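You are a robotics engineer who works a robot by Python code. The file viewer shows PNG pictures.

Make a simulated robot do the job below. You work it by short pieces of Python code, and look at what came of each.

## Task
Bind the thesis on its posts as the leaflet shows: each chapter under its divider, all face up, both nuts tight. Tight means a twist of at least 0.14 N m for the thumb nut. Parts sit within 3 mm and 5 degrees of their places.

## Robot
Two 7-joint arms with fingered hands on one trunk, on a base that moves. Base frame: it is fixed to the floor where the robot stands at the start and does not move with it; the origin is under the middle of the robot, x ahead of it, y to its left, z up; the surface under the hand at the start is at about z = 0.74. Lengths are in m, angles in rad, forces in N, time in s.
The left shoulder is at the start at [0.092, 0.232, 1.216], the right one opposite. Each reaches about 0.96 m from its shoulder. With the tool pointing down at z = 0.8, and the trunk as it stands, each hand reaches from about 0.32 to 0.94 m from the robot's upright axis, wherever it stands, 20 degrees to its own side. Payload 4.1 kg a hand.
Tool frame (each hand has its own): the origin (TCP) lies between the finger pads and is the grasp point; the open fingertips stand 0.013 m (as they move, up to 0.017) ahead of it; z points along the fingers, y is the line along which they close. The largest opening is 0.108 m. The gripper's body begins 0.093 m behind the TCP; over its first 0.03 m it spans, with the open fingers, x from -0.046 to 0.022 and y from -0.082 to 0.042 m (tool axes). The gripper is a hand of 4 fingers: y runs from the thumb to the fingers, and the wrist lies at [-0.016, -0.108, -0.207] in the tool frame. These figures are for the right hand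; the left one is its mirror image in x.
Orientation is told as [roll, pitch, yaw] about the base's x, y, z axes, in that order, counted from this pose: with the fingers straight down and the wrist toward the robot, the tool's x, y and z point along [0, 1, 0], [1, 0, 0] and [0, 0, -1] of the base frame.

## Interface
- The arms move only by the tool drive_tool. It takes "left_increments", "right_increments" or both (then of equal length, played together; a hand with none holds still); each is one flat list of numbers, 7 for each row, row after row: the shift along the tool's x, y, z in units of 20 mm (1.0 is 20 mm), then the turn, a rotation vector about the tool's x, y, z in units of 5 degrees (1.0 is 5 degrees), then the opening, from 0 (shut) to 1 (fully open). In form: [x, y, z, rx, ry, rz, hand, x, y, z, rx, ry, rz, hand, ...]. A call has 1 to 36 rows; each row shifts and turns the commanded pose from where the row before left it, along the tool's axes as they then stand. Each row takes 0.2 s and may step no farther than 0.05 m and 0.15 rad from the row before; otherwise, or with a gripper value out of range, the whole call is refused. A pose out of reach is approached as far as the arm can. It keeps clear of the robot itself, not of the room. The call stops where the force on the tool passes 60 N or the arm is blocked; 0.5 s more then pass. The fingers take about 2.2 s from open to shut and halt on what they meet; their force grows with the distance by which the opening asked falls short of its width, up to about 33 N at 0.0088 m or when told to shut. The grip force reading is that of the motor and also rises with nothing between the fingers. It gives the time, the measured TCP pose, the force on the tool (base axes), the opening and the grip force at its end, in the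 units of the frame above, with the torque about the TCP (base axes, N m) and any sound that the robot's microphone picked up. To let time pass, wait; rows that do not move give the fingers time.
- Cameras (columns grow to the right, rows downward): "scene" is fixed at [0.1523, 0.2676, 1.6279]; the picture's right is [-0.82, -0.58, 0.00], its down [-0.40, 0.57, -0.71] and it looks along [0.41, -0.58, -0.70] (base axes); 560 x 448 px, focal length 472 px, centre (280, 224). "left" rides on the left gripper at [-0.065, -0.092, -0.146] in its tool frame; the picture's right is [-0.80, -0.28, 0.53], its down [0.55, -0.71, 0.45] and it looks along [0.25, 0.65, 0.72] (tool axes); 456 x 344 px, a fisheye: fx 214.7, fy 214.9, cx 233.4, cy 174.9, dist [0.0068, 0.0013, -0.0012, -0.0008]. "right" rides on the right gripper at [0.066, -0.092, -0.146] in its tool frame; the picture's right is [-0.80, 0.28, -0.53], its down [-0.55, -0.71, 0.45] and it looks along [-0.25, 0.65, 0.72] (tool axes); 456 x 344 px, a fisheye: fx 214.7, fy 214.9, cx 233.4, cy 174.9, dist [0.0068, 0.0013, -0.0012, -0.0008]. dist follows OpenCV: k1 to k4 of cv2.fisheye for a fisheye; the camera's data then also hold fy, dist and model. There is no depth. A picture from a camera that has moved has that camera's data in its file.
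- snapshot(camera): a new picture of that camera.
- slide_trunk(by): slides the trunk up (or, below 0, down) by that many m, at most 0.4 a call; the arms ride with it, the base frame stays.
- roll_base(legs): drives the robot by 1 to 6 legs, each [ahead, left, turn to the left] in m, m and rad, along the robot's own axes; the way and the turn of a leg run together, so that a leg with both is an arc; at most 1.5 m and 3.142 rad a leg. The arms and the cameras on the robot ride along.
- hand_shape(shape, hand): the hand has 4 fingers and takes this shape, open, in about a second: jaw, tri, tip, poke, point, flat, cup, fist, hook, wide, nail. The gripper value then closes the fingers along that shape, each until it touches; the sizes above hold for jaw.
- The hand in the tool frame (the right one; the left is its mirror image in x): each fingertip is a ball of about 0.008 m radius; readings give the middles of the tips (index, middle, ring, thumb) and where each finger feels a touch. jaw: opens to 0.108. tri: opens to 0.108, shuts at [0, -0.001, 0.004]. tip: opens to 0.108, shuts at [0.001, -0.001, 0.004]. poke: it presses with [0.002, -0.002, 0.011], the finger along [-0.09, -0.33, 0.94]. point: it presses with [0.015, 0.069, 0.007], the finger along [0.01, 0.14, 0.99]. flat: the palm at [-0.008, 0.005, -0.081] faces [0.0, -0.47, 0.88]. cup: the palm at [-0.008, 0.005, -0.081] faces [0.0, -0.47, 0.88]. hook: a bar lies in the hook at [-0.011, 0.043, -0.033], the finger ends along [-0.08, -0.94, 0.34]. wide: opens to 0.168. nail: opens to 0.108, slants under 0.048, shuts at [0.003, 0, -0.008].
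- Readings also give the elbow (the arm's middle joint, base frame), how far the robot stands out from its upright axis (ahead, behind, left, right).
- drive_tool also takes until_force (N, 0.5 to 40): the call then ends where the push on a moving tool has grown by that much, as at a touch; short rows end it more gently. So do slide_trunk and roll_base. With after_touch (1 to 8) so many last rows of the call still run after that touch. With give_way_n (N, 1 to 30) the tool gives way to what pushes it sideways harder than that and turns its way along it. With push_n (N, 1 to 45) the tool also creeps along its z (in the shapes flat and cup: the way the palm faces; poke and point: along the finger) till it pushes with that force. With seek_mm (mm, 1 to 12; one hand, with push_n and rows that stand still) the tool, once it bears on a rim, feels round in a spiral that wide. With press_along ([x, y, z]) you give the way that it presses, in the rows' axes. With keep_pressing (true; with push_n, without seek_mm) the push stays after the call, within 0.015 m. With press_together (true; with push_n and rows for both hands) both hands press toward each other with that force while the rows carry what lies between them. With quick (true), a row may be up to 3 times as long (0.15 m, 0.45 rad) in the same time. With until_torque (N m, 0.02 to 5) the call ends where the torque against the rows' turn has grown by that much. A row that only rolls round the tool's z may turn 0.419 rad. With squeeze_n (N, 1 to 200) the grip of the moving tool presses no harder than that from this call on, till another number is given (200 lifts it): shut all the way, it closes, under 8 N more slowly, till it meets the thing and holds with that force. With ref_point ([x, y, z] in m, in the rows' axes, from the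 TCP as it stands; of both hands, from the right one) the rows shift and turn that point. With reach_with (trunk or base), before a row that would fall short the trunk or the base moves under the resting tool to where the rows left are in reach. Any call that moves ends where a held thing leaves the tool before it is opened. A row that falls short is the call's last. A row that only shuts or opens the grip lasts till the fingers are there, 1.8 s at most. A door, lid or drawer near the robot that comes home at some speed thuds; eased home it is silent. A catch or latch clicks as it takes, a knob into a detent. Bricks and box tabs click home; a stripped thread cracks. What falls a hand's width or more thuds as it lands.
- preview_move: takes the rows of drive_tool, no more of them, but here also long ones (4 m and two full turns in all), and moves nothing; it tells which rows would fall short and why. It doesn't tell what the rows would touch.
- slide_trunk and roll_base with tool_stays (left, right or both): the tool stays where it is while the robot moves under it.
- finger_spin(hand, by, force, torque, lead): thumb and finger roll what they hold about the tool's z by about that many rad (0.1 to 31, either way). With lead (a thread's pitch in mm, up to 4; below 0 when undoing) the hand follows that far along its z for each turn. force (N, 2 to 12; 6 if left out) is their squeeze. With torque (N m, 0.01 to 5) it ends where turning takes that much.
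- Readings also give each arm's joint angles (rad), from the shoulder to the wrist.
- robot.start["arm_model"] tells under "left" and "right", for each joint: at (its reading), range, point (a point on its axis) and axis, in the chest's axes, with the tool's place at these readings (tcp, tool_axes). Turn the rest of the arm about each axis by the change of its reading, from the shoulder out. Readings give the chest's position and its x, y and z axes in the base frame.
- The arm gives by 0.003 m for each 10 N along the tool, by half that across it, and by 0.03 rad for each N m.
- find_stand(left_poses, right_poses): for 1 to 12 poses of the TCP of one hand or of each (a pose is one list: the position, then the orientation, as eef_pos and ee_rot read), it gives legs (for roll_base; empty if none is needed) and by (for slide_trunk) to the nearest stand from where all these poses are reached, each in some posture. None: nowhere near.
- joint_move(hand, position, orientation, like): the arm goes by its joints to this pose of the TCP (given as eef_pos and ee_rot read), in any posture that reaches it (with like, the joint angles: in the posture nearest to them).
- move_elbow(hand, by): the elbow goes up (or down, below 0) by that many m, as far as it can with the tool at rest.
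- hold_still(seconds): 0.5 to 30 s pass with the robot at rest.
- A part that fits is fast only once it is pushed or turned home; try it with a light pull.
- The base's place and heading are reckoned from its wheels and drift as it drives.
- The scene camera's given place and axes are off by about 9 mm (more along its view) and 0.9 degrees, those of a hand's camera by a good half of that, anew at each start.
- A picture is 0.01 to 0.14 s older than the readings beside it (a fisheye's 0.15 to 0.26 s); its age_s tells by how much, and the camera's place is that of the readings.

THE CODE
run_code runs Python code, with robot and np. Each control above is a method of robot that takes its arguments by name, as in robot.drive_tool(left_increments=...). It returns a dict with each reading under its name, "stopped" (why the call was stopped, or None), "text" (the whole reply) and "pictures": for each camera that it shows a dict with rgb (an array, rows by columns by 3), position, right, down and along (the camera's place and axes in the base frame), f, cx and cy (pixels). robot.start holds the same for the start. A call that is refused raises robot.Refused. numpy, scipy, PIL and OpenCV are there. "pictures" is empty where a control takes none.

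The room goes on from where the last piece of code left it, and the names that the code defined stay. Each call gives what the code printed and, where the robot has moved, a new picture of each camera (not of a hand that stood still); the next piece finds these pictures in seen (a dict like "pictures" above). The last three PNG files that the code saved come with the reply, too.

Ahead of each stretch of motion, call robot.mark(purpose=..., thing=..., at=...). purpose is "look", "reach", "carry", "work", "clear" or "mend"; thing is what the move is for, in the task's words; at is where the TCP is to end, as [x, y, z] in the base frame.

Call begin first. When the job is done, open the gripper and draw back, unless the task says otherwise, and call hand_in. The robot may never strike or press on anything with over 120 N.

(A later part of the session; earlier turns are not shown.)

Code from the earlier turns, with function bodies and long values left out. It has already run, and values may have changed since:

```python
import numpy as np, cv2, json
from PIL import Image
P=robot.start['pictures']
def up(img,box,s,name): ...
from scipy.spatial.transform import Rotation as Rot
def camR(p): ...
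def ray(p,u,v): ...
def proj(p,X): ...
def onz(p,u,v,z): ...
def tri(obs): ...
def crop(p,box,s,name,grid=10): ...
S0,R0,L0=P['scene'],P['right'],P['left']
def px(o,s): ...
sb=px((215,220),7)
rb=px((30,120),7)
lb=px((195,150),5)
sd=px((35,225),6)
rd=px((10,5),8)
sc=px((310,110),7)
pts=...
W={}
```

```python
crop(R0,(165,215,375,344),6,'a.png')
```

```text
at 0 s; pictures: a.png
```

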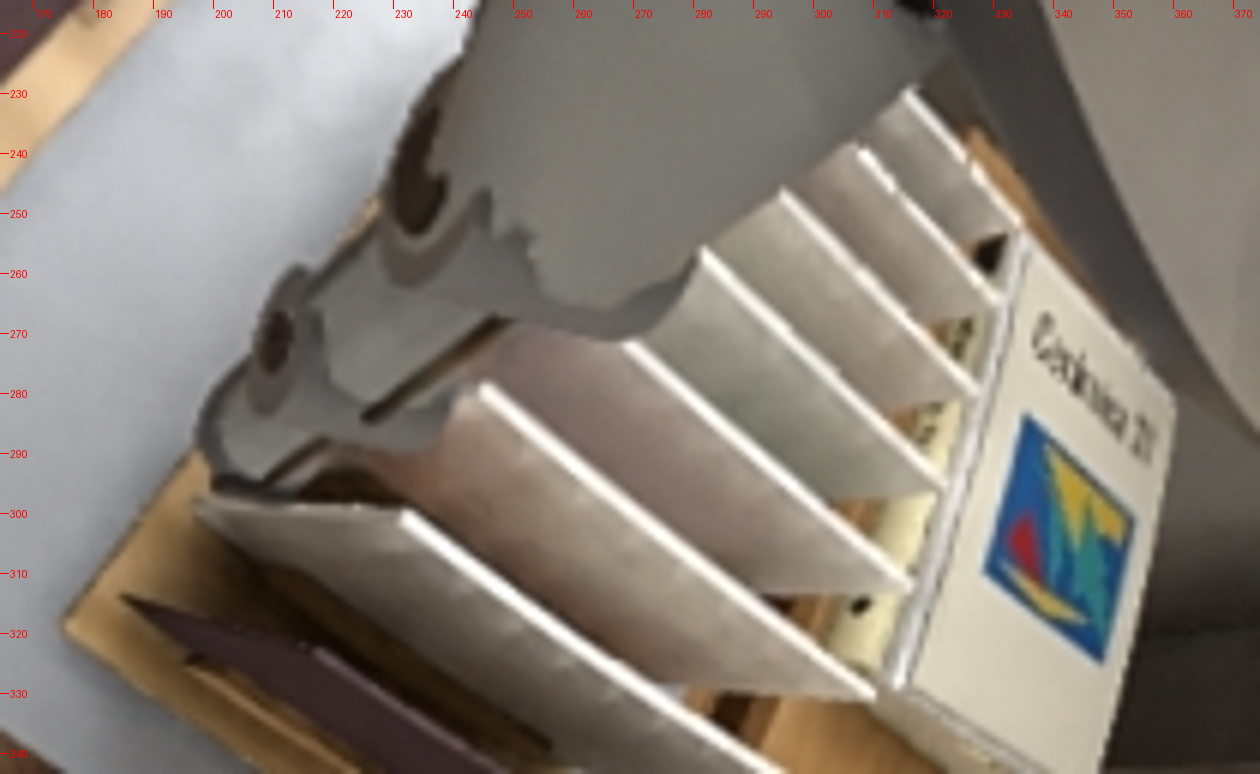

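```python
from scipy.optimize import least_squares
rc=px((165,215),6); sa=px((0,0),2.5); rl=px((120,10),6); ll=px((270,10),6)
pts.update({
'covL':[(S0,*sc(815,706)),(R0,*rc(315,648))],
'covLb':[(S0,*sc(724,1003)),(R0,*rc(122,596))],
'AL':[(S0,*sc(706,630)),(R0,*rc(405,516))],
'BL':[(S0,*sc(598,559)),(R0,*rc(482,388))],
'BR':[(S0,*sc(978,325)),(R0,*rc(876,695))],
'CR':[(S0,*sc(876,268)),(R0,*rc(912,586))],
'DR':[(S0,*sc(782,213)),(R0,*rc(946,489))],
'crNL':[(S0,*sc(760,1063)),(R0,*rc(62,625))],
'lfTL':[(R0,*rl(487,70)),(L0,*ll(52,355))],
'lfBL':[(S0,*sa(443,695)),(R0,*rl(80,538)),(L0,*ll(395,1135))],
'lfBR':[(S0,*sa(770,510)),(R0,*rl(657,1152))],
})
def adj(p,d):
    q=dict(p); R=camR(p); R2=Rot.from_rotvec(d[3:6]).as_matrix()@R
    q['position']=np.array(p['position'])+R.T@d[:3]; q['right'],q['down'],q['along']=R2; return q
keys=list(pts); X0=np.array([tri(pts[k])[0] for k in keys])
idx={id(S0):0,id(R0):1,id(L0):2}
def res(x):
    cs=[adj(c,x[6*i:6*i+6]) for i,c in enumerate((S0,R0,L0))]
    X=x[18:].reshape(-1,3); r=[]
    for k,Xk in zip(keys,X):
        for p,u,v in pts[k]: r+=list((proj(cs[idx[id(p)]],Xk)-[u,v])/0.5)
    sg=np.array([.005,.005,.008,.009,.009,.009]+[.003,.003,.004,.005,.005,.005]*2)
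    r+=list(x[:18]/sg)
    Xd=dict(zip(keys,X))
    for grp in (['bFR','bFL','bNL','bNR'],['cFR','cFL','cNL','cNR','p1b','p2b'],['d5R','d2R','d2L','d6R','d6L','d3R','d3L','d7R','d7L','d1R','d4R','d4L','AL','BL','BR','CR','DR']):
        z=np.array([Xd[g][2] for g in grp]); r+=list((z-z.mean())/0.001)
    r.append((np.linalg.norm(Xd['p1t']-Xd['p2t'])-0.08)/0.001)
    return np.array(r)
sol=least_squares(res,np.r_[np.zeros(18),X0.ravel()],loss='soft_l1')
print(sol.x[:18].reshape(3,6), np.sqrt(np.mean(sol.fun**2)))
W=dict(zip(keys,sol.x[18:].reshape(-1,3)))
d=W['bFR']+W['bFL']-W['bNL']-W['bNR']; TH=np.arctan2(d[1],d[0]); print('theta',np.degrees(TH))
RT=Rot.from_euler('z',TH).as_matrix()
for k in keys: print(k,W[k],RT.T@W[k])
S0a,R0a,L0a=[adj(c,sol.x[6*i:6*i+6]) for i,c in enumerate((S0,R0,L0))]
zt=W['AL'][2]
for n,(X,Y) in dict(G=(135,250),F=(220,303),E=(305,371),D=(402,427),C=(499,491),B=(598,559),A=(706,630),cov=(815,706),AR=(1083,388),covR=(1194,451)).items():
    print(n,RT.T@onz(S0a,*sc(X,Y),zt))
for n,(X,Y) in dict(tabFR=(836,312),tabN1=(550,1118),tabN2=(1170,620),tabFL=(45,712)).items():
    print(n,RT.T@onz(S0a,*sa(X,Y),0.742))
```

```text
[[ 0.0048 -0.0047  0.0031  0.0106 -0.0048  0.0006]
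 [ 0.0033  0.0006  0.0002 -0.0004 -0.0032 -0.0006]
 [-0.0034  0.0061  0.0076  0.0007 -0.003  -0.0015]] 0.9456495477090451
theta -14.582395040676932
bFR [ 0.5726 -0.4987  0.7491] [ 0.6797 -0.3384  0.7491]
bFL [ 0.6449 -0.2223  0.7494] [ 0.6801 -0.0528  0.7494]
bNL [ 0.378  -0.1533  0.749 ] [ 0.4044 -0.0532  0.749 ]
bNR [ 0.3055 -0.4287  0.7491] [ 0.4036 -0.338   0.7491]
cFR [ 0.5454 -0.4641  0.7554] [ 0.6447 -0.3118  0.7554]
cFL [ 0.5813 -0.3241  0.7558] [ 0.6442 -0.1673  0.7558]
cNL [ 0.3823 -0.2713  0.7552] [ 0.4383 -0.1663  0.7552]
cNR [ 0.3446 -0.4119  0.7554] [ 0.4372 -0.3119  0.7554]
p1t [ 0.5178 -0.3186  0.8169] [ 0.5813 -0.1779  0.8169]
p1b [ 0.5176 -0.3188  0.7555] [ 0.5812 -0.1782  0.7555]
p2t [ 0.4407 -0.2986  0.8184] [ 0.5017 -0.178   0.8184]
p2b [ 0.4403 -0.2989  0.7552] [ 0.5014 -0.1784  0.7552]
n1 [ 0.6039 -0.2891  0.7649] [ 0.6572 -0.1278  0.7649]
n2 [ 0.4458 -0.2516  0.7643] [ 0.4948 -0.1313  0.7643]
h1 [ 0.5257 -0.2192  0.7667] [ 0.564  -0.0797  0.7667]
h2 [ 0.449  -0.2001  0.7657] [ 0.4849 -0.0806  0.7657]
barFL [ 0.5761 -0.2221  0.7665] [ 0.6135 -0.0699  0.7665]
barFR [ 0.5712 -0.2399  0.7683] [ 0.6132 -0.0884  0.7683]
barNR [ 0.399  -0.1972  0.764 ] [ 0.4358 -0.0904  0.764 ]
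barNL [ 0.4026 -0.1797  0.7645] [ 0.4349 -0.0726  0.7645]
d5R [ 0.5305 -0.0694  0.8989] [0.5309 0.0664 0.8989]
d5L [0.5863 0.131  0.8963] [0.5345 0.2744 0.8963]
d5Rb [ 0.5313 -0.0675  0.7539] [0.5311 0.0684 0.7539]
d2R [ 0.5746 -0.0802  0.899 ] [0.5762 0.0671 0.899 ]
d2L [0.629  0.1198 0.8985] [0.5786 0.2744 0.8985]
d6R [ 0.6194 -0.0918  0.8988] [0.6225 0.0671 0.8988]
d6L [0.6724 0.1073 0.8989] [0.6238 0.2731 0.8989]
d3R [ 0.6635 -0.1043  0.8986] [0.6684 0.0661 0.8986]
d3L [0.7177 0.0966 0.8989] [0.6703 0.2742 0.8989]
d7R [ 0.707  -0.1154  0.8992] [0.7133 0.0663 0.8992]
d7L [0.7614 0.0842 0.8989] [0.7157 0.2732 0.8989]
d1R [ 0.7507 -0.1267  0.8992] [0.7584 0.0664 0.8992]
d4R [ 0.7945 -0.1379  0.8986] [0.8037 0.0665 0.8986]
d4L [0.8498 0.0608 0.8986] [0.8072 0.2728 0.8986]
d4Rb [ 0.7947 -0.1368  0.7538] [0.8035 0.0677 0.7538]
rackNR [ 0.5065 -0.0718  0.7499] [0.5082 0.058  0.7499]
rackNL [0.5648 0.1469 0.7497] [0.5096 0.2844 0.7497]
covL [ 0.3231 -0.5634  0.897 ] [ 0.4545 -0.4639  0.897 ]
covLb [ 0.3226 -0.5638  0.7522] [ 0.4541 -0.4644  0.7522]
AL [ 0.3662 -0.5756  0.8987] [ 0.4993 -0.4648  0.8987]
BL [ 0.4102 -0.5875  0.8987] [ 0.5449 -0.4653  0.8987]
BR [ 0.3539 -0.7866  0.8988] [ 0.5406 -0.6722  0.8988]
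CR [ 0.3978 -0.7971  0.8988] [ 0.5857 -0.6713  0.8988]
DR [ 0.4401 -0.8097  0.8988] [ 0.6297 -0.6728  0.8988]
crNL [ 0.303  -0.5492  0.7471] [ 0.4315 -0.4553  0.7471]
lfTL [ 0.8921 -0.2085  1.0066] [0.9159 0.0228 1.0066]
lfBL [ 0.7459 -0.1709  0.7512] [0.7649 0.0224 0.7512]
lfBR [ 0.6346 -0.5659  0.7512] [ 0.7567 -0.3879  0.7512]
G [ 0.7721 -0.4694  0.8987]
F [ 0.7284 -0.4701  0.8987]
E [ 0.6803 -0.4644  0.8987]
D [ 0.6362 -0.4671  0.8987]
C [ 0.5909 -0.4665  0.8987]
B [ 0.5457 -0.4648  0.8987]
A [ 0.4995 -0.4643  0.8987]
cov [ 0.4538 -0.4622  0.8987]
AR [ 0.4943 -0.6699  0.8987]
covR [ 0.4485 -0.6691  0.8987]
tabFR [ 0.9943 -0.7292  0.742 ]
tabN1 [0.39   0.1661 0.742 ]
tabN2 [ 0.3809 -0.5928  0.742 ]
tabFL [0.9965 0.3155 0.742 ]
at 0 s; pictures: none, as the robot has not moved
```

```python
AM=robot.start['arm_model']
def rotm(a,t):
    K=np.array([[0,-a[2],a[1]],[a[2],0,-a[0]],[-a[1],a[0],0]]); return np.eye(3)+np.sin(t)*K+(1-np.cos(t))*K@K
class Arm:
    def __init__(s,h):
        m=AM[h]; s.h=h; s.q0=np.array(m['at']); s.lo,s.hi=np.array(m['range']).T
        s.P=np.array(m['point']); s.A=np.array(m['axis']); s.A/=np.linalg.norm(s.A,axis=1)[:,None]
        s.t=np.array(m['tcp']); U,_,V=np.linalg.svd(np.array(m['tool_axes']).T); s.R=U@V
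    def fk(s,q):
        R=np.eye(3); t=np.zeros(3); Ps=[];As=[]
        for i in range(7):
            Ps.append(R@s.P[i]+t); As.append(R@s.A[i])
            Ri=rotm(s.A[i],q[i]-s.q0[i]); t=t+R@(s.P[i]-Ri@s.P[i]); R=R@Ri
        return R@s.t+t,R@s.R,np.array(Ps),np.array(As)
    def ik(s,p,R,q,it=60,null=0.0):
        q=np.array(q,float)
        for k in range(it):
            t,Rc,Ps,As=s.fk(q)
            e=np.r_[p-t,0.3*Rot.from_matrix(R@Rc.T).as_rotvec()]
            J=np.r_[np.cross(As,t-Ps).T,0.3*As.T]
            if np.linalg.norm(e)<2e-4 and (null==0 or k>it//2): break
            free=np.ones(7)
            for _ in range(2):
                Jf=J*free
                Ji=Jf.T@np.linalg.inv(Jf@Jf.T+1e-4*np.eye(6))
                dq=Ji@e
                if null and k<it-8:
                    mid=(s.lo+s.hi)/2; g=-((q-mid)/((s.hi-s.lo)/2))**3*null
                    dq+=(np.eye(7)-Ji@Jf)@(g*free)
                hit=((q<=s.lo+1e-6)&(dq<0))|((q>=s.hi-1e-6)&(dq>0))
                if not hit.any(): break
                free[hit]=0
            n=np.abs(dq).max()
            if n>0.3: dq*=0.3/n
            q=np.clip(q+dq,s.lo,s.hi)
        t,Rc,Ps,As=s.fk(q)
        return q,np.linalg.norm(np.r_[p-t,0.3*Rot.from_matrix(R@Rc.T).as_rotvec()])
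AR,AL=Arm('right'),Arm('left')
R_home=np.array([[0,1,0],[1,0,0],[0,0,-1.]]).T
def e2R(e): return Rot.from_euler('xyz',e).as_matrix()@R_home
def R2e(R): return Rot.from_matrix(R@R_home.T).as_euler('xyz')
t,Rc,Ps,As=AR.fk(AR.q0)
print('joint pts in tool frame',(Ps-t)@Rc); print(As@Rc)
print('seg',np.linalg.norm(np.diff(Ps,axis=0),axis=1))
print(AR.fk(np.zeros(7))[2],AR.fk(np.zeros(7))[3])
# base outline in scene picture
for X,Y in [(1040,1115),(1130,950),(1220,795)]:
    for z in (0.1,0.3): print(z,onz(S0a,*sa(X,Y),z))
for X,Y in [(1060,893),(960,815)]: print('leg',RT.T@onz(S0a,*sa(X,Y),0))
for u,v in [(0,222),(25,228),(45,245),(58,290),(62,315),(48,340)]: print('baseR',onz(R0a,u,v,0.3),onz(R0a,u,v,0.15))
up(R0['rgb'],(0,0,456,344),3,'a.png'); up(L0['rgb'],(0,0,456,344),3,'b.png')
```

```text
joint pts in tool frame [[ 0.2852 -0.3274 -0.1271]
 [ 0.2118 -0.3214 -0.1279]
 [ 0.147  -0.3413 -0.2205]
 [-0.0245 -0.3653 -0.4276]
 [-0.0483 -0.2889 -0.3518]
 [-0.0162 -0.1082 -0.2069]
 [-0.0162 -0.0751 -0.163 ]]
[[-0.9555  0.     -0.2951]
 [-0.0816 -0.961   0.2641]
 [-0.5648 -0.1737 -0.8067]
 [ 0.5275  0.6757 -0.5149]
 [ 0.028   0.5919  0.8055]
 [ 0.3957  0.7334 -0.5527]
 [ 0.      0.6018  0.7986]]
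seg [0.0736 0.1149 0.2699 0.1102 0.2338 0.0549]
[[ 0.0661 -0.1636  0.0008]
 [ 0.0661 -0.2372  0.001 ]
 [ 0.0665 -0.2373 -0.1139]
 [ 0.0989 -0.2377 -0.3818]
 [ 0.0677 -0.238  -0.4876]
 [ 0.0684 -0.3034 -0.712 ]
 [ 0.0686 -0.3035 -0.7669]] [[-0.001  -0.9548  0.2972]
 [-1.     -0.     -0.0033]
 [ 0.0032 -0.0017 -1.    ]
 [-0.     -1.      0.0017]
 [ 0.0032 -0.0017 -1.    ]
 [-0.     -1.      0.0017]
 [ 0.0032 -0.0017 -1.    ]]
0.1 [ 0.1154 -0.4347  0.1   ]
0.3 [ 0.1201 -0.3437  0.3   ]
0.1 [ 0.103  -0.7108  0.1   ]
0.3 [ 0.1093 -0.5838  0.3   ]
0.1 [ 0.0819 -1.0338  0.1   ]
0.3 [ 0.091  -0.8645  0.3   ]
leg [ 0.4156 -0.7206  0.    ]
leg [ 0.6056 -0.71    0.    ]
baseR [0.2269 0.1208 0.3   ] [0.2131 0.2048 0.15  ]
baseR [0.2864 0.0062 0.3   ] [0.2825 0.0713 0.15  ]
baseR [ 0.288  -0.1067  0.3   ] [ 0.2842 -0.0602  0.15  ]
baseR [ 0.1708 -0.2398  0.3   ] [ 0.1478 -0.2152  0.15  ]
baseR [ 0.0916 -0.295   0.3   ] [ 0.0556 -0.2794  0.15  ]
baseR [-0.039  -0.2841  0.3   ] [-0.0966 -0.2668  0.15  ]
at 0 s; pictures: a.png, b.png
```

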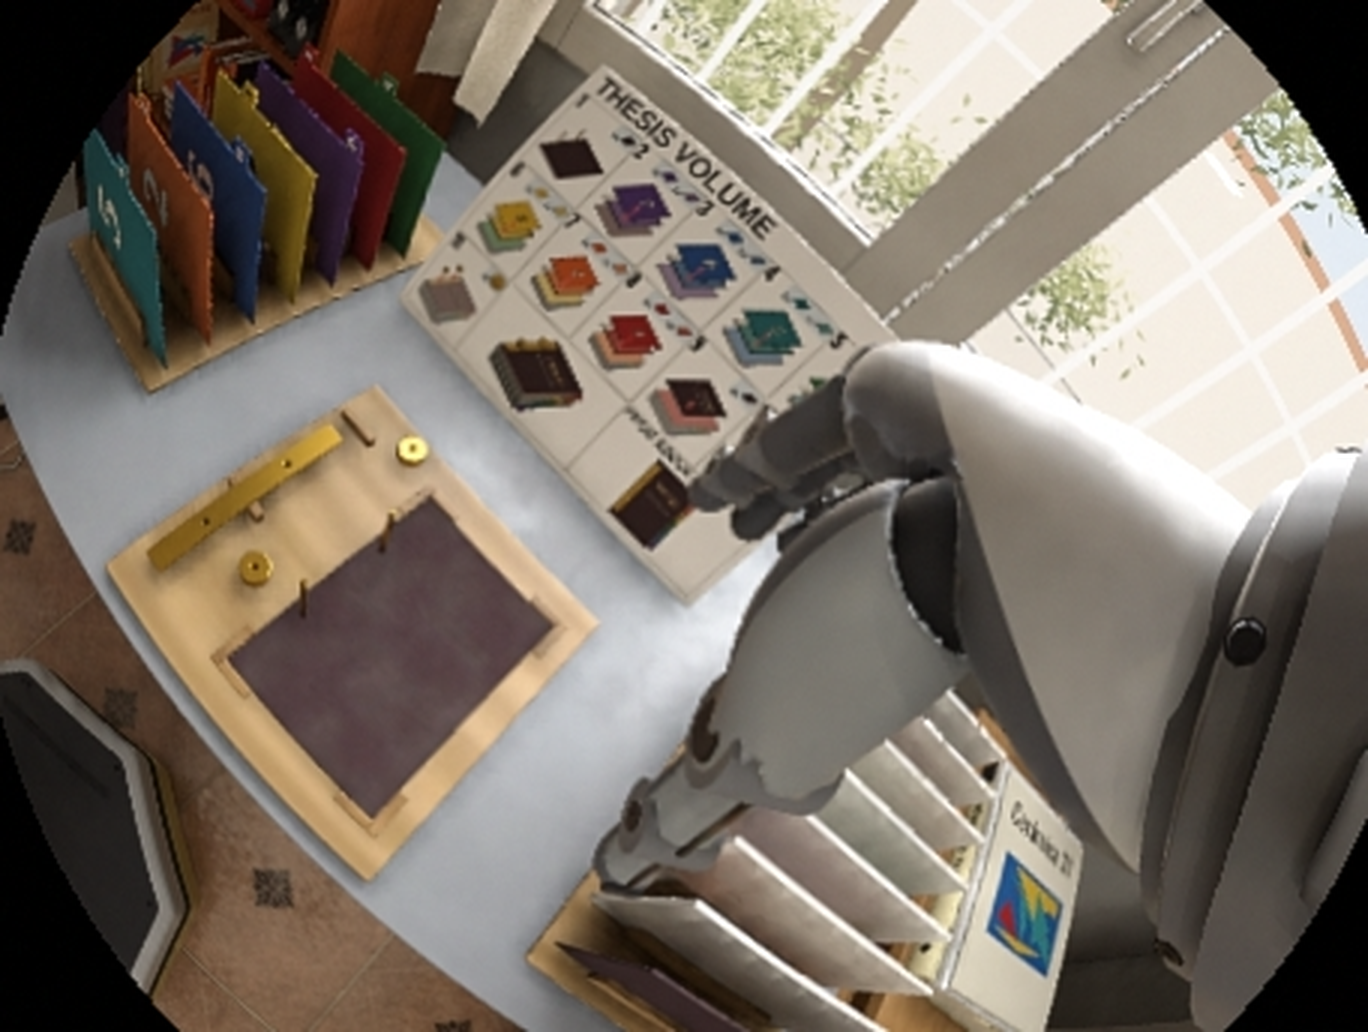

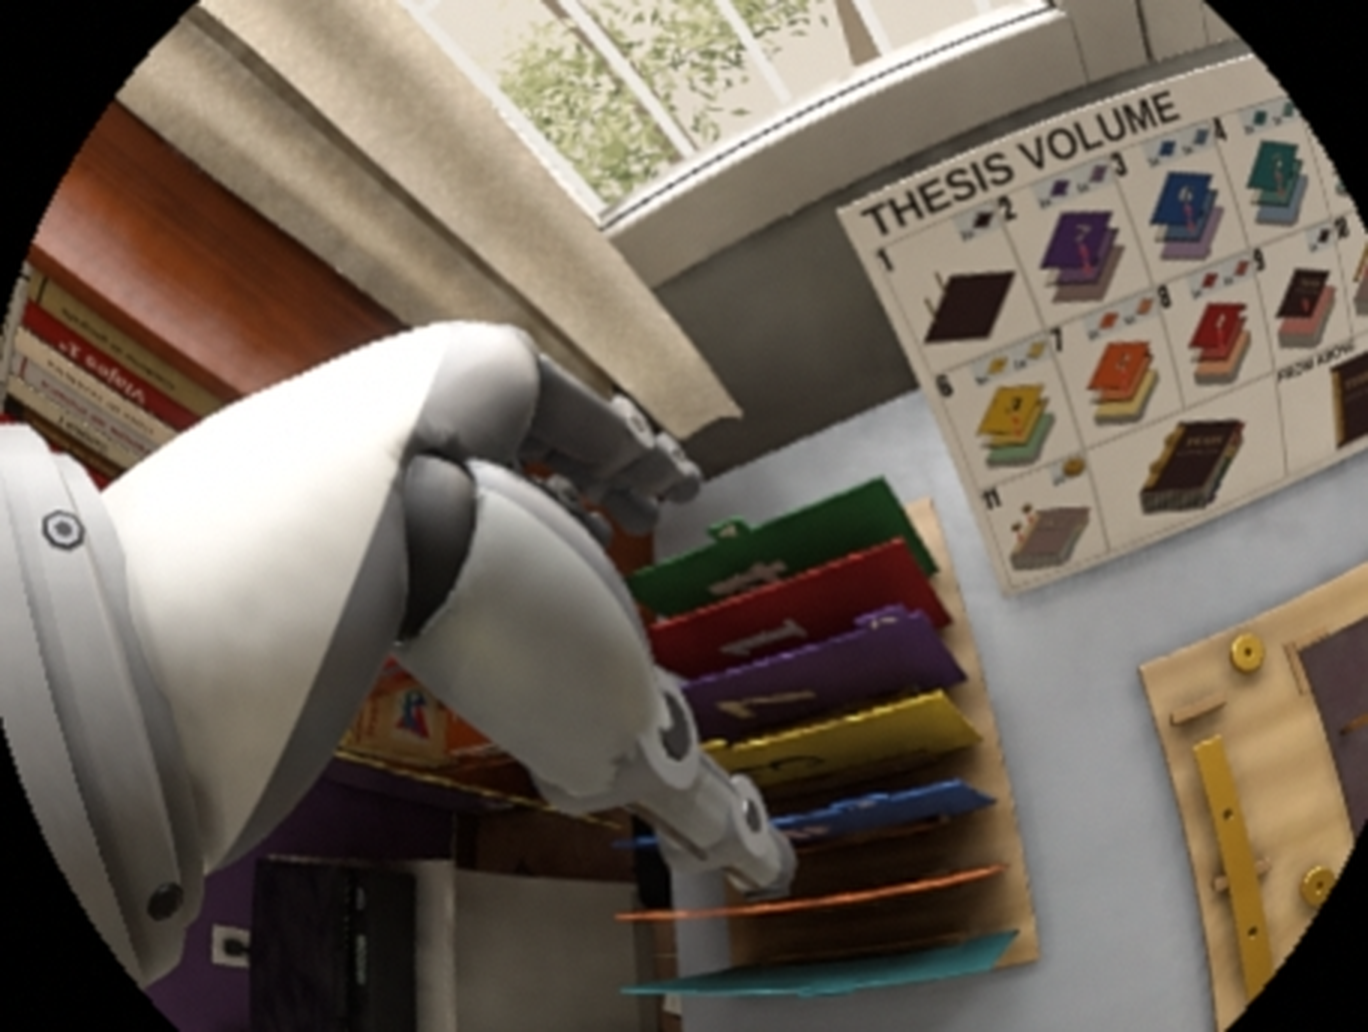

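```python
import time
# all planning in table frame (u,v,z)
def graspT(phi,gx,gy=-0.059):
    R=np.array([[np.cos(phi),-np.sin(phi),0],[0,0,-1],[np.sin(phi),np.cos(phi),0]]).T
    return np.array([gx,gy,0.]),R
R_div=np.array([[0,1,0],[0,0,-1],[-1,0,0.]]).T
R_cha=np.array([[0,-1,0],[0,0,-1],[1,0,0.]]).T
def tool_of(ps,Rs,g): return ps+Rs@g[0],Rs@g[1]
def Rx(a): return rotm(np.array([1.,0,0]),a)
def Ry(a): return rotm(np.array([0,1.,0]),a)
def Rz(a): return rotm(np.array([0,0,1.]),a)
def place_pose(zh,tilt):
    Rs=Rx(-tilt); return np.array([0.541,-0.178,zh])-Rs@np.array([0,0.062,0]),Rs
dg=np.radians
def keyposes(phiC,phiD):
    gC=graspT(dg(phiC),-0.075); gD=graspT(dg(phiD),-0.075)
    K={}
    K['place']=tool_of(*place_pose(0.79,dg(10)),gC)
    K['placeD']=tool_of(*place_pose(0.79,dg(10)),gD)
    for n,u in(('cov',0.452),('G',0.77)):
        for dz in(0,0.16): K[n+str(dz)]=tool_of(np.array([u,-0.568,0.825+dz]),R_cha,gC)
    for n,u in(('d5',0.532),('d4',0.805)):
        for dz in(0,0.17): K[n+str(dz)]=tool_of(np.array([u,0.17,0.825+dz]),R_div,gD)
    return K
def tochest(p,R,st):
    bu,bv,hd,h=st; Rb=Rz(hd); return Rb.T@(p-np.array([bu,bv,1.1925+h])),Rb.T@R
rng=np.random.default_rng(0)
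def margin(A,q): return np.min(np.minimum(q-A.lo,A.hi-q))
def best_ik(A,p,R,seeds):
    out=[]
    for s in seeds:
        q,e=A.ik(p,R,s,it=40,null=0.3)
        if e<2e-3: out.append((margin(A,q),q))
    return sorted(out,key=lambda a:-a[0])
seeds=[AR.q0]+[AR.lo+(AR.hi-AR.lo)*(0.15+0.7*rng.random(7)) for _ in range(7)]
K=keyposes(20,40)
t0=time.time()
for st in [(0,0,dg(14.6),0),(0.1,-0.05,0,0.1),(0.15,-0.05,0,0.1),(0.2,-0.05,0,0.1),(0.15,-0.15,dg(15),0.1),(0.15,-0.25,dg(25),0.1),(0.2,-0.2,dg(15),0.2)]:
    print('stand',st)
    for n,(p,R) in K.items():
        o=best_ik(AR,*tochest(p,R,st),seeds)
        print('  ',n,(round(o[0][0],2),np.round(o[0][1],2)) if o else None)
print(time.time()-t0)
```

```text
stand (0, 0, np.float64(0.25481807079117214), 0)
   place (np.float64(0.65), array([-0.5 ,  0.77,  0.32,  1.81, -1.55,  1.2 , -1.37]))
   placeD (np.float64(0.53), array([-0.57,  0.53,  0.44,  1.99, -1.82,  1.09, -1.11]))
   cov0 (np.float64(0.48), array([ 1.46,  0.1 ,  2.02,  2.03,  1.11,  1.19, -1.36]))
   cov0.16 (np.float64(0.47), array([ 1.87,  0.24,  1.95,  2.04,  0.64,  1.14, -1.28]))
   G0 None
   G0.16 None
   d50 (np.float64(0.23), array([ 0.45,  0.67, -0.95,  2.28,  0.09, -1.24,  1.85]))
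   d50.17 (np.float64(0.25), array([ 1.14,  1.01, -0.86,  2.26, -2.29,  1.28, -1.17]))
   d40 (np.float64(1.04), array([ 0.94,  0.73, -1.09,  1.47,  0.63, -0.65,  1.67]))
   d40.17 (np.float64(1.07), array([ 1.37,  0.93, -1.24,  1.27, -1.75,  0.66, -1.93]))
stand (0.1, -0.05, 0, 0.1)
   place (np.float64(0.73), array([-0.31,  0.92, -0.34,  1.79, -1.57,  0.78, -1.43]))
   placeD (np.float64(0.6), array([-0.52,  0.58, -0.06,  1.91, -1.93,  0.8 , -1.2 ]))
   cov0 (np.float64(0.49), array([ 1.14,  1.27, -1.81,  1.74, -1.49,  1.51,  0.78]))
   cov0.16 (np.float64(0.24), array([ 1.41,  1.49, -1.77,  1.95, -1.34,  1.77,  0.78]))
   G0 None
   G0.16 (np.float64(0.18), array([ 1.55,  0.17,  1.88,  0.8 ,  0.95,  1.83, -0.63]))
   d50 (np.float64(0.51), array([ 0.32,  0.26, -1.21,  2.  , -0.19, -1.13,  1.7 ]))
   d50.17 (np.float64(0.24), array([ 1.38,  0.51, -1.35,  2.23, -2.62,  1.32, -0.8 ]))
   d40 (np.float64(0.67), array([ 0.88,  0.26, -1.18,  1.29,  0.34, -0.64,  1.7 ]))
   d40.17 (np.float64(0.83), array([ 1.12,  0.43, -1.16,  1.61,  0.57, -0.9 ,  1.78]))
stand (0.15, -0.05, 0, 0.1)
   place (np.float64(0.66), array([-0.46,  0.9 , -0.28,  1.86, -1.59,  0.78, -1.48]))
   placeD (np.float64(0.52), array([-0.06,  1.3 , -1.23,  1.99, -1.24, -0.27, -1.38]))
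   cov0 (np.float64(0.52), array([ 1.07,  1.34, -1.79,  1.88, -1.55,  1.49,  0.86]))
   cov0.16 (np.float64(0.25), array([ 1.33,  1.58, -1.71,  2.1 , -1.37,  1.75,  0.85]))
   G0 (np.float64(0.41), array([ 1.35,  0.05,  1.94,  0.94,  1.06,  1.6 , -0.59]))
   G0.16 (np.float64(0.36), array([ 1.65,  0.03,  2.  ,  1.19,  0.84,  1.65, -0.77]))
   d50 (np.float64(0.44), array([ 0.2 ,  0.24, -1.25,  2.07, -0.3 , -1.17,  1.67]))
   d50.17 (np.float64(0.18), array([ 1.55,  0.42, -1.49,  2.33, -2.64,  1.42, -0.52]))
   d40 (np.float64(0.69), array([ 0.77,  0.28, -1.14,  1.47,  0.23, -0.76,  1.72]))
   d40.17 (np.float64(0.73), array([ 1.06,  0.45, -1.15,  1.78,  0.48, -1.01,  1.85]))
stand (0.2, -0.05, 0, 0.1)
   place (np.float64(0.59), array([-0.46,  1.17, -0.61,  1.93, -1.32,  0.39, -1.64]))
   placeD (np.float64(0.5), array([-0.2 ,  1.31, -1.18,  2.01, -1.39, -0.3 , -1.31]))
   cov0 (np.float64(0.5), array([ 0.99,  1.4 , -1.76,  2.01, -1.62,  1.47,  0.94]))
   cov0.16 (np.float64(0.27), array([ 1.22,  1.67, -1.65,  2.24, -1.41,  1.74,  0.9 ]))
   G0 (np.float64(0.36), array([ 1.3 ,  0.84, -1.96,  0.87, -1.25,  1.65,  0.3 ]))
   G0.16 (np.float64(0.31), array([ 1.66, -0.1 ,  1.96,  1.47,  0.88,  1.56, -0.92]))
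   d50 None
   d50.17 (np.float64(0.1), array([ 1.67,  0.28, -1.56,  2.41, -2.62,  1.56, -0.3 ]))
   d40 (np.float64(0.7), array([ 0.68,  0.3 , -1.15,  1.63,  0.13, -0.86,  1.75]))
   d40.17 (np.float64(0.58), array([ 0.99,  0.45, -1.15,  1.93,  0.39, -1.13,  1.9 ]))
stand (0.15, -0.15, np.float64(0.2617993877991494), 0.1)
   place (np.float64(0.46), array([-0.08,  1.31, -1.31,  2.05, -1.19, -0.26, -1.49]))
   placeD (np.float64(0.4), array([-0.22,  1.17, -1.31,  2.11, -1.06, -0.66, -1.61]))
   cov0 (np.float64(0.43), array([ 0.56,  1.42, -1.3 ,  2.09, -1.6 ,  1.55,  1.17]))
   cov0.16 (np.float64(0.19), array([ 0.61,  1.68, -1.01,  2.32, -1.3 ,  1.74,  1.19]))
   G0 (np.float64(0.4), array([ 1.36, -0.  ,  2.  ,  1.38,  1.11,  1.53, -0.72]))
   G0.16 (np.float64(0.41), array([ 1.64,  0.01,  1.97,  1.56,  0.88,  1.59, -0.87]))
   d50 (np.float64(0.52), array([ 0.16,  0.12, -1.15,  1.96, -0.45, -1.25,  1.76]))
   d50.17 (np.float64(0.29), array([ 1.75,  0.35, -1.63,  2.22, -2.53,  1.47, -0.19]))
   d40 (np.float64(0.7), array([ 0.66,  0.3 , -0.99,  1.49,  0.08, -0.88,  1.8 ]))
   d40.17 (np.float64(0.71), array([ 0.95,  0.48, -1.03,  1.8 ,  0.35, -1.18,  1.92]))
stand (0.15, -0.25, np.float64(0.4363323129985824), 0.1)
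   place (np.float64(0.39), array([-0.76,  0.53, -0.2 ,  2.12, -2.22,  0.66, -0.96]))
   placeD (np.float64(0.37), array([-0.34,  0.92, -1.24,  2.15, -0.94, -0.87, -1.85]))
   cov0 (np.float64(0.34), array([ 0.52,  1.35, -1.29,  2.18, -1.58,  1.47,  1.45]))
   cov0.16 (np.float64(0.07), array([ 0.66,  1.59, -1.06,  2.44, -1.24,  1.61,  1.53]))
   G0 (np.float64(0.39), array([ 1.13,  1.15, -1.76,  1.16, -1.18,  1.61,  0.67]))
   G0.16 (np.float64(0.41), array([ 1.66,  0.01,  2.  ,  1.72,  0.88,  1.6 , -0.82]))
   d50 (np.float64(0.41), array([ 0.24,  0.01, -1.09,  1.78, -0.5 , -1.3 ,  1.89]))
   d50.17 (np.float64(0.43), array([ 1.81,  0.31, -1.67,  2.02, -2.43,  1.43, -0.15]))
   d40 (np.float64(0.65), array([ 0.66,  0.25, -0.89,  1.37, -0.  , -0.92,  1.86]))
   d40.17 (np.float64(0.76), array([ 0.93,  0.43, -0.94,  1.69,  0.28, -1.25,  1.94]))
stand (0.2, -0.2, np.float64(0.2617993877991494), 0.2)
   place (np.float64(0.73), array([-0.09,  1.02, -1.39,  1.78, -1.3 , -0.33, -1.48]))
   placeD (np.float64(0.74), array([-0.41,  0.81, -1.11,  1.77, -1.25, -0.49, -1.64]))
   cov0 (np.float64(0.55), array([ 0.81,  1.13, -1.84,  1.96, -1.67,  1.19,  1.36]))
   cov0.16 (np.float64(0.17), array([ 0.66,  1.39, -1.33,  2.34, -1.54,  1.57,  1.46]))
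   G0 (np.float64(0.48), array([ 1.04,  0.89, -1.78,  0.99, -1.27,  1.53,  0.59]))
   G0.16 (np.float64(0.34), array([ 1.3 ,  1.14, -1.82,  1.34, -1.2 ,  1.67,  0.72]))
   d50 (np.float64(0.4), array([ 0.05,  0.  , -1.22,  1.58, -0.68, -1.  ,  1.95]))
   d50.17 (np.float64(0.25), array([ 1.74,  0.  , -1.83,  1.99, -2.61,  1.47,  0.03]))
   d40 (np.float64(0.48), array([ 0.55,  0.08, -0.99,  1.17, -0.19, -0.69,  1.88]))
   d40.17 (np.float64(0.65), array([ 0.75,  0.25, -1.03,  1.64,  0.08, -1.12,  1.88]))
16.18612551689148
at 0 s; pictures: none, as the robot has not moved
```

```python
def branch_best(A,p,R,q,n=2):
    # maximise margin over the self-motion
    q,e=A.ik(p,R,q,it=40)
    if e>2e-3: return -1,q
    best=(margin(A,q),q)
    for sgn in(1,-1):
        qq=q.copy(); prev=None
        for k in range(14):
            t,Rc,Ps,As=A.fk(qq); J=np.r_[np.cross(As,t-Ps).T,As.T]
            nv=np.linalg.svd(J)[2][-1]
            nv=nv*sgn*np.sign(nv[2]+1e-9) if prev is None else nv*np.sign(nv@prev)
            prev=nv
            qq,e=A.ik(p,R,qq+0.15*nv,it=5)
            if e>2e-3 or qq[5]<0.15: break
            m=margin(A,qq)
            if m>best[0]: best=(m,qq.copy())
            elif m<best[0]-0.15: break
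    return best
seedq={'place':[-0.3,0.9,-0.34,1.8,-1.57,0.8,-1.4],'placeD':[-0.5,0.6,-0.1,1.9,-1.9,0.8,-1.2],'cov0':[1,1.3,-1.8,1.9,-1.55,1.5,0.9],'cov0.16':[1.3,1.5,-1.7,2.1,-1.4,1.7,0.9],
'G0':[1.1,0.9,-1.8,1,-1.27,1.55,0.6],'G0.16':[1.3,1.1,-1.8,1.3,-1.2,1.67,0.7],'d50':[1.2,0.5,-1.4,2,-2.5,1.2,-0.8],'d50.17':[1.4,0.5,-1.4,2.2,-2.6,1.3,-0.8],'d40':[1.2,0.7,-1.4,1.4,-2,0.7,-1.5],'d40.17':[1.3,0.7,-1.3,1.5,-2,0.8,-1.5]}
K=keyposes(17,30); print(list(K))
t0=time.time(); out=[]
for bu in(0.12,0.16,0.2):
  for bv in(-0.05,-0.15,-0.25):
    for hd in(0,15):
      for h in(0.1,0.2):
        st=(bu,bv,dg(hd),h); ms=[branch_best(AR,*tochest(p,R,st),seedq[n])[0] for n,(p,R) in K.items()]
        out.append((min(ms),(bu,bv,hd,h),np.round(ms,2)))
for o in sorted(out,key=lambda a:-a[0])[:20]: print(round(o[0],2),o[1],o[2])
print(time.time()-t0)
```

```text
['place', 'placeD', 'cov0', 'cov0.16', 'G0', 'G0.16', 'd50', 'd50.17', 'd40', 'd40.17']
0.27 (0.12, -0.15, 15, 0.1) [0.54 0.47 0.5  0.28 0.41 0.27 0.32 0.45 0.46 0.76]
0.25 (0.12, -0.25, 15, 0.1) [0.46 0.41 0.49 0.25 0.4  0.28 0.36 0.59 0.56 0.74]
0.25 (0.16, -0.15, 0, 0.1) [0.53 0.47 0.53 0.31 0.35 0.25 0.26 0.51 0.49 0.67]
0.23 (0.12, -0.25, 15, 0.2) [0.79 0.61 0.72 0.38 0.41 0.36 0.23 0.46 0.37 0.64]
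0.21 (0.16, -0.25, 15, 0.2) [0.74 0.56 0.63 0.28 0.5  0.43 0.21 0.42 0.41 0.64]
0.21 (0.12, -0.15, 15, 0.2) [0.83 0.68 0.73 0.39 0.41 0.37 0.21 0.42 0.34 0.59]
0.21 (0.16, -0.15, 15, 0.2) [0.73 0.56 0.64 0.29 0.52 0.42 0.21 0.43 0.22 0.49]
0.2 (0.2, -0.05, 0, 0.1) [0.61 0.55 0.51 0.29 0.43 0.3  0.2  0.2  0.27 0.64]
0.19 (0.2, -0.15, 0, 0.1) [0.48 0.44 0.43 0.19 0.43 0.31 0.23 0.45 0.45 0.68]
0.19 (0.16, -0.25, 0, 0.1) [0.47 0.42 0.55 0.31 0.36 0.28 0.19 0.32 0.19 0.39]
0.19 (0.12, -0.15, 0, 0.1) [0.59 0.51 0.61 0.43 0.22 0.19 0.28 0.55 0.47 0.64]
0.18 (0.2, -0.25, 15, 0.2) [0.68 0.51 0.55 0.18 0.58 0.46 0.19 0.36 0.39 0.6 ]
0.18 (0.16, -0.15, 15, 0.1) [0.5  0.43 0.4  0.18 0.45 0.32 0.32 0.4  0.36 0.69]
0.18 (0.16, -0.05, 0, 0.1) [0.66 0.59 0.59 0.4  0.35 0.24 0.18 0.26 0.37 0.74]
0.17 (0.2, -0.15, 15, 0.2) [0.61 0.44 0.55 0.2  0.56 0.44 0.2  0.41 0.17 0.42]
0.15 (0.12, -0.05, 15, 0.1) [0.57 0.47 0.59 0.42 0.41 0.26 0.16 0.15 0.31 0.67]
0.14 (0.16, -0.25, 15, 0.1) [0.41 0.37 0.39 0.14 0.48 0.34 0.34 0.54 0.55 0.75]
0.14 (0.2, -0.25, 0, 0.1) [0.42 0.39 0.44 0.2  0.42 0.32 0.14 0.27 0.26 0.42]
0.13 (0.16, -0.15, 0, 0.2) [0.86 0.8  0.69 0.43 0.18 0.34 0.13 0.37 0.36 0.57]
0.1 (0.16, -0.05, 15, 0.1) [0.48 0.4  0.5  0.31 0.45 0.28 0.22 0.1  0.22 0.58]
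22.89755129814148
at 0 s; pictures: none, as the robot has not moved
```

```python
LOG=[]
ST={'r':robot.start}
def show(r,keys=('time_s','stopped')):
    ST['r']=r
    print({k:r.get(k) for k in keys})
    for h in('right','left'):
        if h+'_eef_pos' in r:
            print(h,'uvz',RT.T@np.array(r[h+'_eef_pos']),'rot',r[h+'_ee_rot'],'F',r[h+'_wrist_force'],'T',r[h+'_torque'],'open',r[h+'_opening'],r[h+'_grasp_force'],'q',r[h+'_joint angles'])
robot.mark(purpose='reach',thing='chapter 7',at=list(RT@np.array([0.543,-0.5,0.885])))
r=robot.slide_trunk(by=0.12); show(r)
r=robot.roll_base(legs=[[0.087,-0.187,0.0]]); show(r); print(r['text'])
```

```text
{'time_s': 2.0, 'stopped': None}
right uvz [ 0.5022 -0.3377  1.1823] rot [0.002, 0.004, 0.001] F [-1.0, 0.1, -0.4] T [-0.05, -0.02, -0.01] open 0.1075 0.0 q [0.283, 2.546, -0.976, 2.454, 0.187, -0.04, 1.939]
left uvz [0.6512 0.0956 1.1904] rot [0.001, 0.004, 0.001] F [-0.5, -1.4, 0.1] T [-0.01, 0.01, 0.03] open 0.1077 0.0 q [1.691, 0.531, -1.246, 1.456, -2.018, 1.457, -1.85]
{'time_s': 4.3, 'stopped': None}
right uvz [ 0.6342 -0.5025  1.1838] rot [0.002, 0.002, -0.001] F [1.2, 0.6, 0.1] T [-0.03, -0.02, 0.02] open 0.1075 0.0 q [0.284, 2.55, -0.977, 2.456, 0.187, -0.038, 1.939]
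left uvz [ 0.7831 -0.0678  1.1931] rot [0.001, 0.002, -0.001] F [0.9, 0.4, 0.7] T [0.03, 0.0, -0.03] open 0.1077 0.1 q [1.693, 0.534, -1.244, 1.457, -2.016, 1.459, -1.85]
time_s: 4.3
left_eef_pos: [0.7408, -0.2628, 1.1931]
left_ee_rot: [0.001, 0.002, -0.001]
left_wrist_force: [0.9, 0.4, 0.7]
left_torque: [0.03, 0.0, -0.03]
left_opening: 0.1077
left_grasp_force: 0.1
left_shape: jaw
left_fingertips: [[-0.0087, 0.061, 0.0045], [0.0097, 0.0614, 0.0038], [0.0281, 0.0616, 0.0008], [0.0072, -0.0609, 0.002]]
left_joint angles: [1.693, 0.534, -1.244, 1.457, -2.016, 1.459, -1.85]
left_elbow: [0.5543, 0.0803, 1.4084]
right_eef_pos: [0.4873, -0.646, 1.1838]
right_ee_rot: [0.002, 0.002, -0.001]
right_wrist_force: [1.2, 0.6, 0.1]
right_torque: [-0.03, -0.02, 0.02]
right_opening: 0.1075
right_grasp_force: 0.0
right_shape: jaw
right_fingertips: [[0.0087, 0.0606, 0.0032], [-0.0101, 0.0622, 0.0037], [-0.0277, 0.0619, 0.0002], [-0.007, -0.061, 0.0017]]
right_joint angles: [0.284, 2.55, -0.977, 2.456, 0.187, -0.038, 1.939]
right_elbow: [0.1188, -0.6669, 1.6136]
trunk travel left (down, up): [-0.82, 0.12]
robot x, y, heading: [0.0873, -0.1899, -0.009]
stands out: [0.736, 0.289, 0.334, 0.567]
chest position: [0.0908, -0.1944, 1.3139]
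chest axes: [[1.0, -0.0015, -0.0032], [0.0015, 1.0, 0.0019], [0.0032, -0.0019, 1.0]]
at 4 s; pictures: scene, right, left
```

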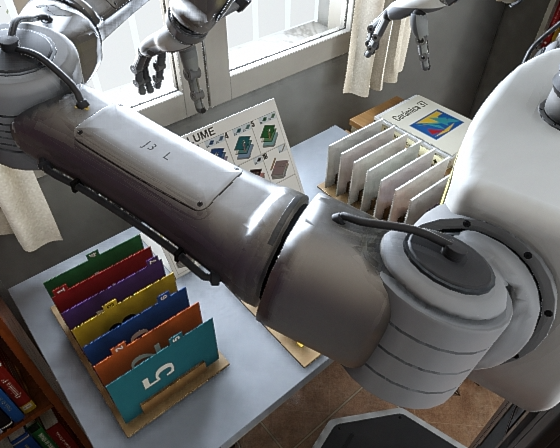

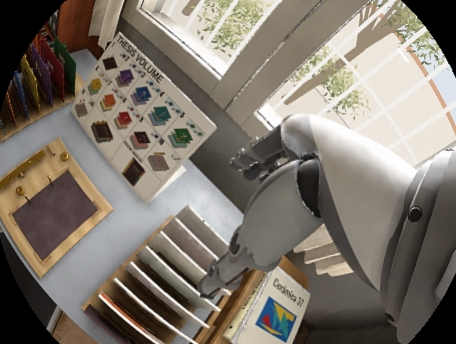

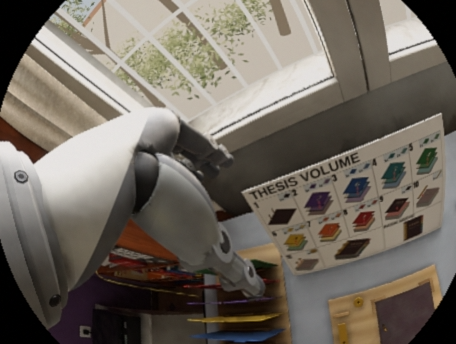

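```python
S1,R1,L1=seen['scene'],seen['right'],seen['left']
r1=ST['r']
def pose(h,r=None):
    r=r or ST['r']; return RT.T@np.array(r[h+'_eef_pos']),RT.T@e2R(r[h+'_ee_rot'])
def chest(r=None):
    r=r or ST['r']; return RT.T@np.array(r['chest position']),RT.T@np.array(r['chest axes']).T
def toC(p,R):
    c,Rc=chest(); return Rc.T@(p-c),Rc.T@R
def fkT(A,q):
    c,Rc=chest(); t,R,Ps,As=A.fk(np.array(q)); return c+Rc@t,Rc@R,c+Ps@Rc.T,As@Rc.T
print(fkT(AR,r1['right_joint angles'])[0],pose('right')[0]); print(fkT(AL,r1['left_joint angles'])[0],pose('left')[0])
hd=dg(-76); zl=np.array([np.cos(hd),np.sin(hd),0]); yl=np.array([0,0,-1.]); RL_obs=np.array([np.cross(yl,zl),yl,zl]).T
pL_obs=np.array([0.372,-0.07,0.845])
seedsL=[AL.q0]+[AL.lo+(AL.hi-AL.lo)*(0.15+0.7*rng.random(7)) for _ in range(14)]
for m,q in best_ik(AL,*toC(pL_obs,RL_obs),seedsL):
    t,R,Ps,As=fkT(AL,q); print(round(m,2),np.round(q,2),'elbow',Ps[3],'px',np.round(proj(S0a,Ps[1:4]@RT.T)).tolist())
crop(R1,(60,190,330,344),5,'a.png'); crop(R1,(55,25,225,210),7,'b.png'); crop(L1,(235,105,456,285),6,'c.png')
```

```text
[ 0.6298 -0.5009  1.1872] [ 0.6342 -0.5025  1.1838]
[ 0.7789 -0.0672  1.1958] [ 0.7831 -0.0678  1.1931]
0.57 [-0.16  0.76 -0.76  1.95 -1.79  0.78 -1.31] elbow [0.0422 0.3158 1.0232] px [[442.0, 356.0], [397.0, 501.0], [284.0, 771.0]]
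0.57 [-0.16  0.76 -0.76  1.95 -1.79  0.78 -1.31] elbow [0.0424 0.3159 1.0233] px [[442.0, 356.0], [396.0, 501.0], [284.0, 771.0]]
0.56 [-0.03  0.86 -0.95  1.95 -1.74  0.61 -1.25] elbow [0.0802 0.3521 1.0449] px [[438.0, 354.0], [373.0, 494.0], [220.0, 764.0]]
0.56 [ 0.04  0.9  -1.04  1.95 -1.72  0.53 -1.22] elbow [0.0995 0.3657 1.0552] px [[436.0, 353.0], [362.0, 489.0], [191.0, 755.0]]
0.56 [ 0.22  0.96 -1.28  1.95 -1.67  0.36 -1.17] elbow [0.1469 0.3894 1.0792] px [[432.0, 350.0], [338.0, 473.0], [130.0, 719.0]]
0.56 [ 0.59  0.97 -1.73  1.96 -1.71  0.05 -0.94] elbow [0.2482 0.405  1.1249] px [[424.0, 342.0], [299.0, 430.0], [43.0, 604.0]]
0.56 [ 0.6   0.97 -1.83  1.96 -1.34 -0.04 -1.32] elbow [0.251  0.4049 1.1262] px [[424.0, 342.0], [298.0, 428.0], [42.0, 601.0]]
0.49 [ 0.53  0.99 -1.83  2.03 -0.73 -0.1  -2.02] elbow [0.2254 0.4064 1.1172] px [[425.0, 343.0], [304.0, 438.0], [55.0, 634.0]]
0.21 [-0.44  0.39 -0.5   2.3   0.95 -1.28  2.01] elbow [-0.0333  0.1671  0.9798] px [[451.0, 358.0], [460.0, 491.0], [451.0, 704.0]]
0.21 [-0.44  0.4  -0.51  2.3   0.95 -1.27  2.02] elbow [-0.0326  0.1716  0.9807] px [[451.0, 358.0], [459.0, 492.0], [448.0, 708.0]]
0.21 [-0.39  0.51 -0.6   2.3   0.96 -1.14  2.1 ] elbow [-0.0235  0.2134  0.9901] px [[449.0, 358.0], [445.0, 499.0], [415.0, 740.0]]
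at 4 s; pictures: a.png, b.png, c.png
```

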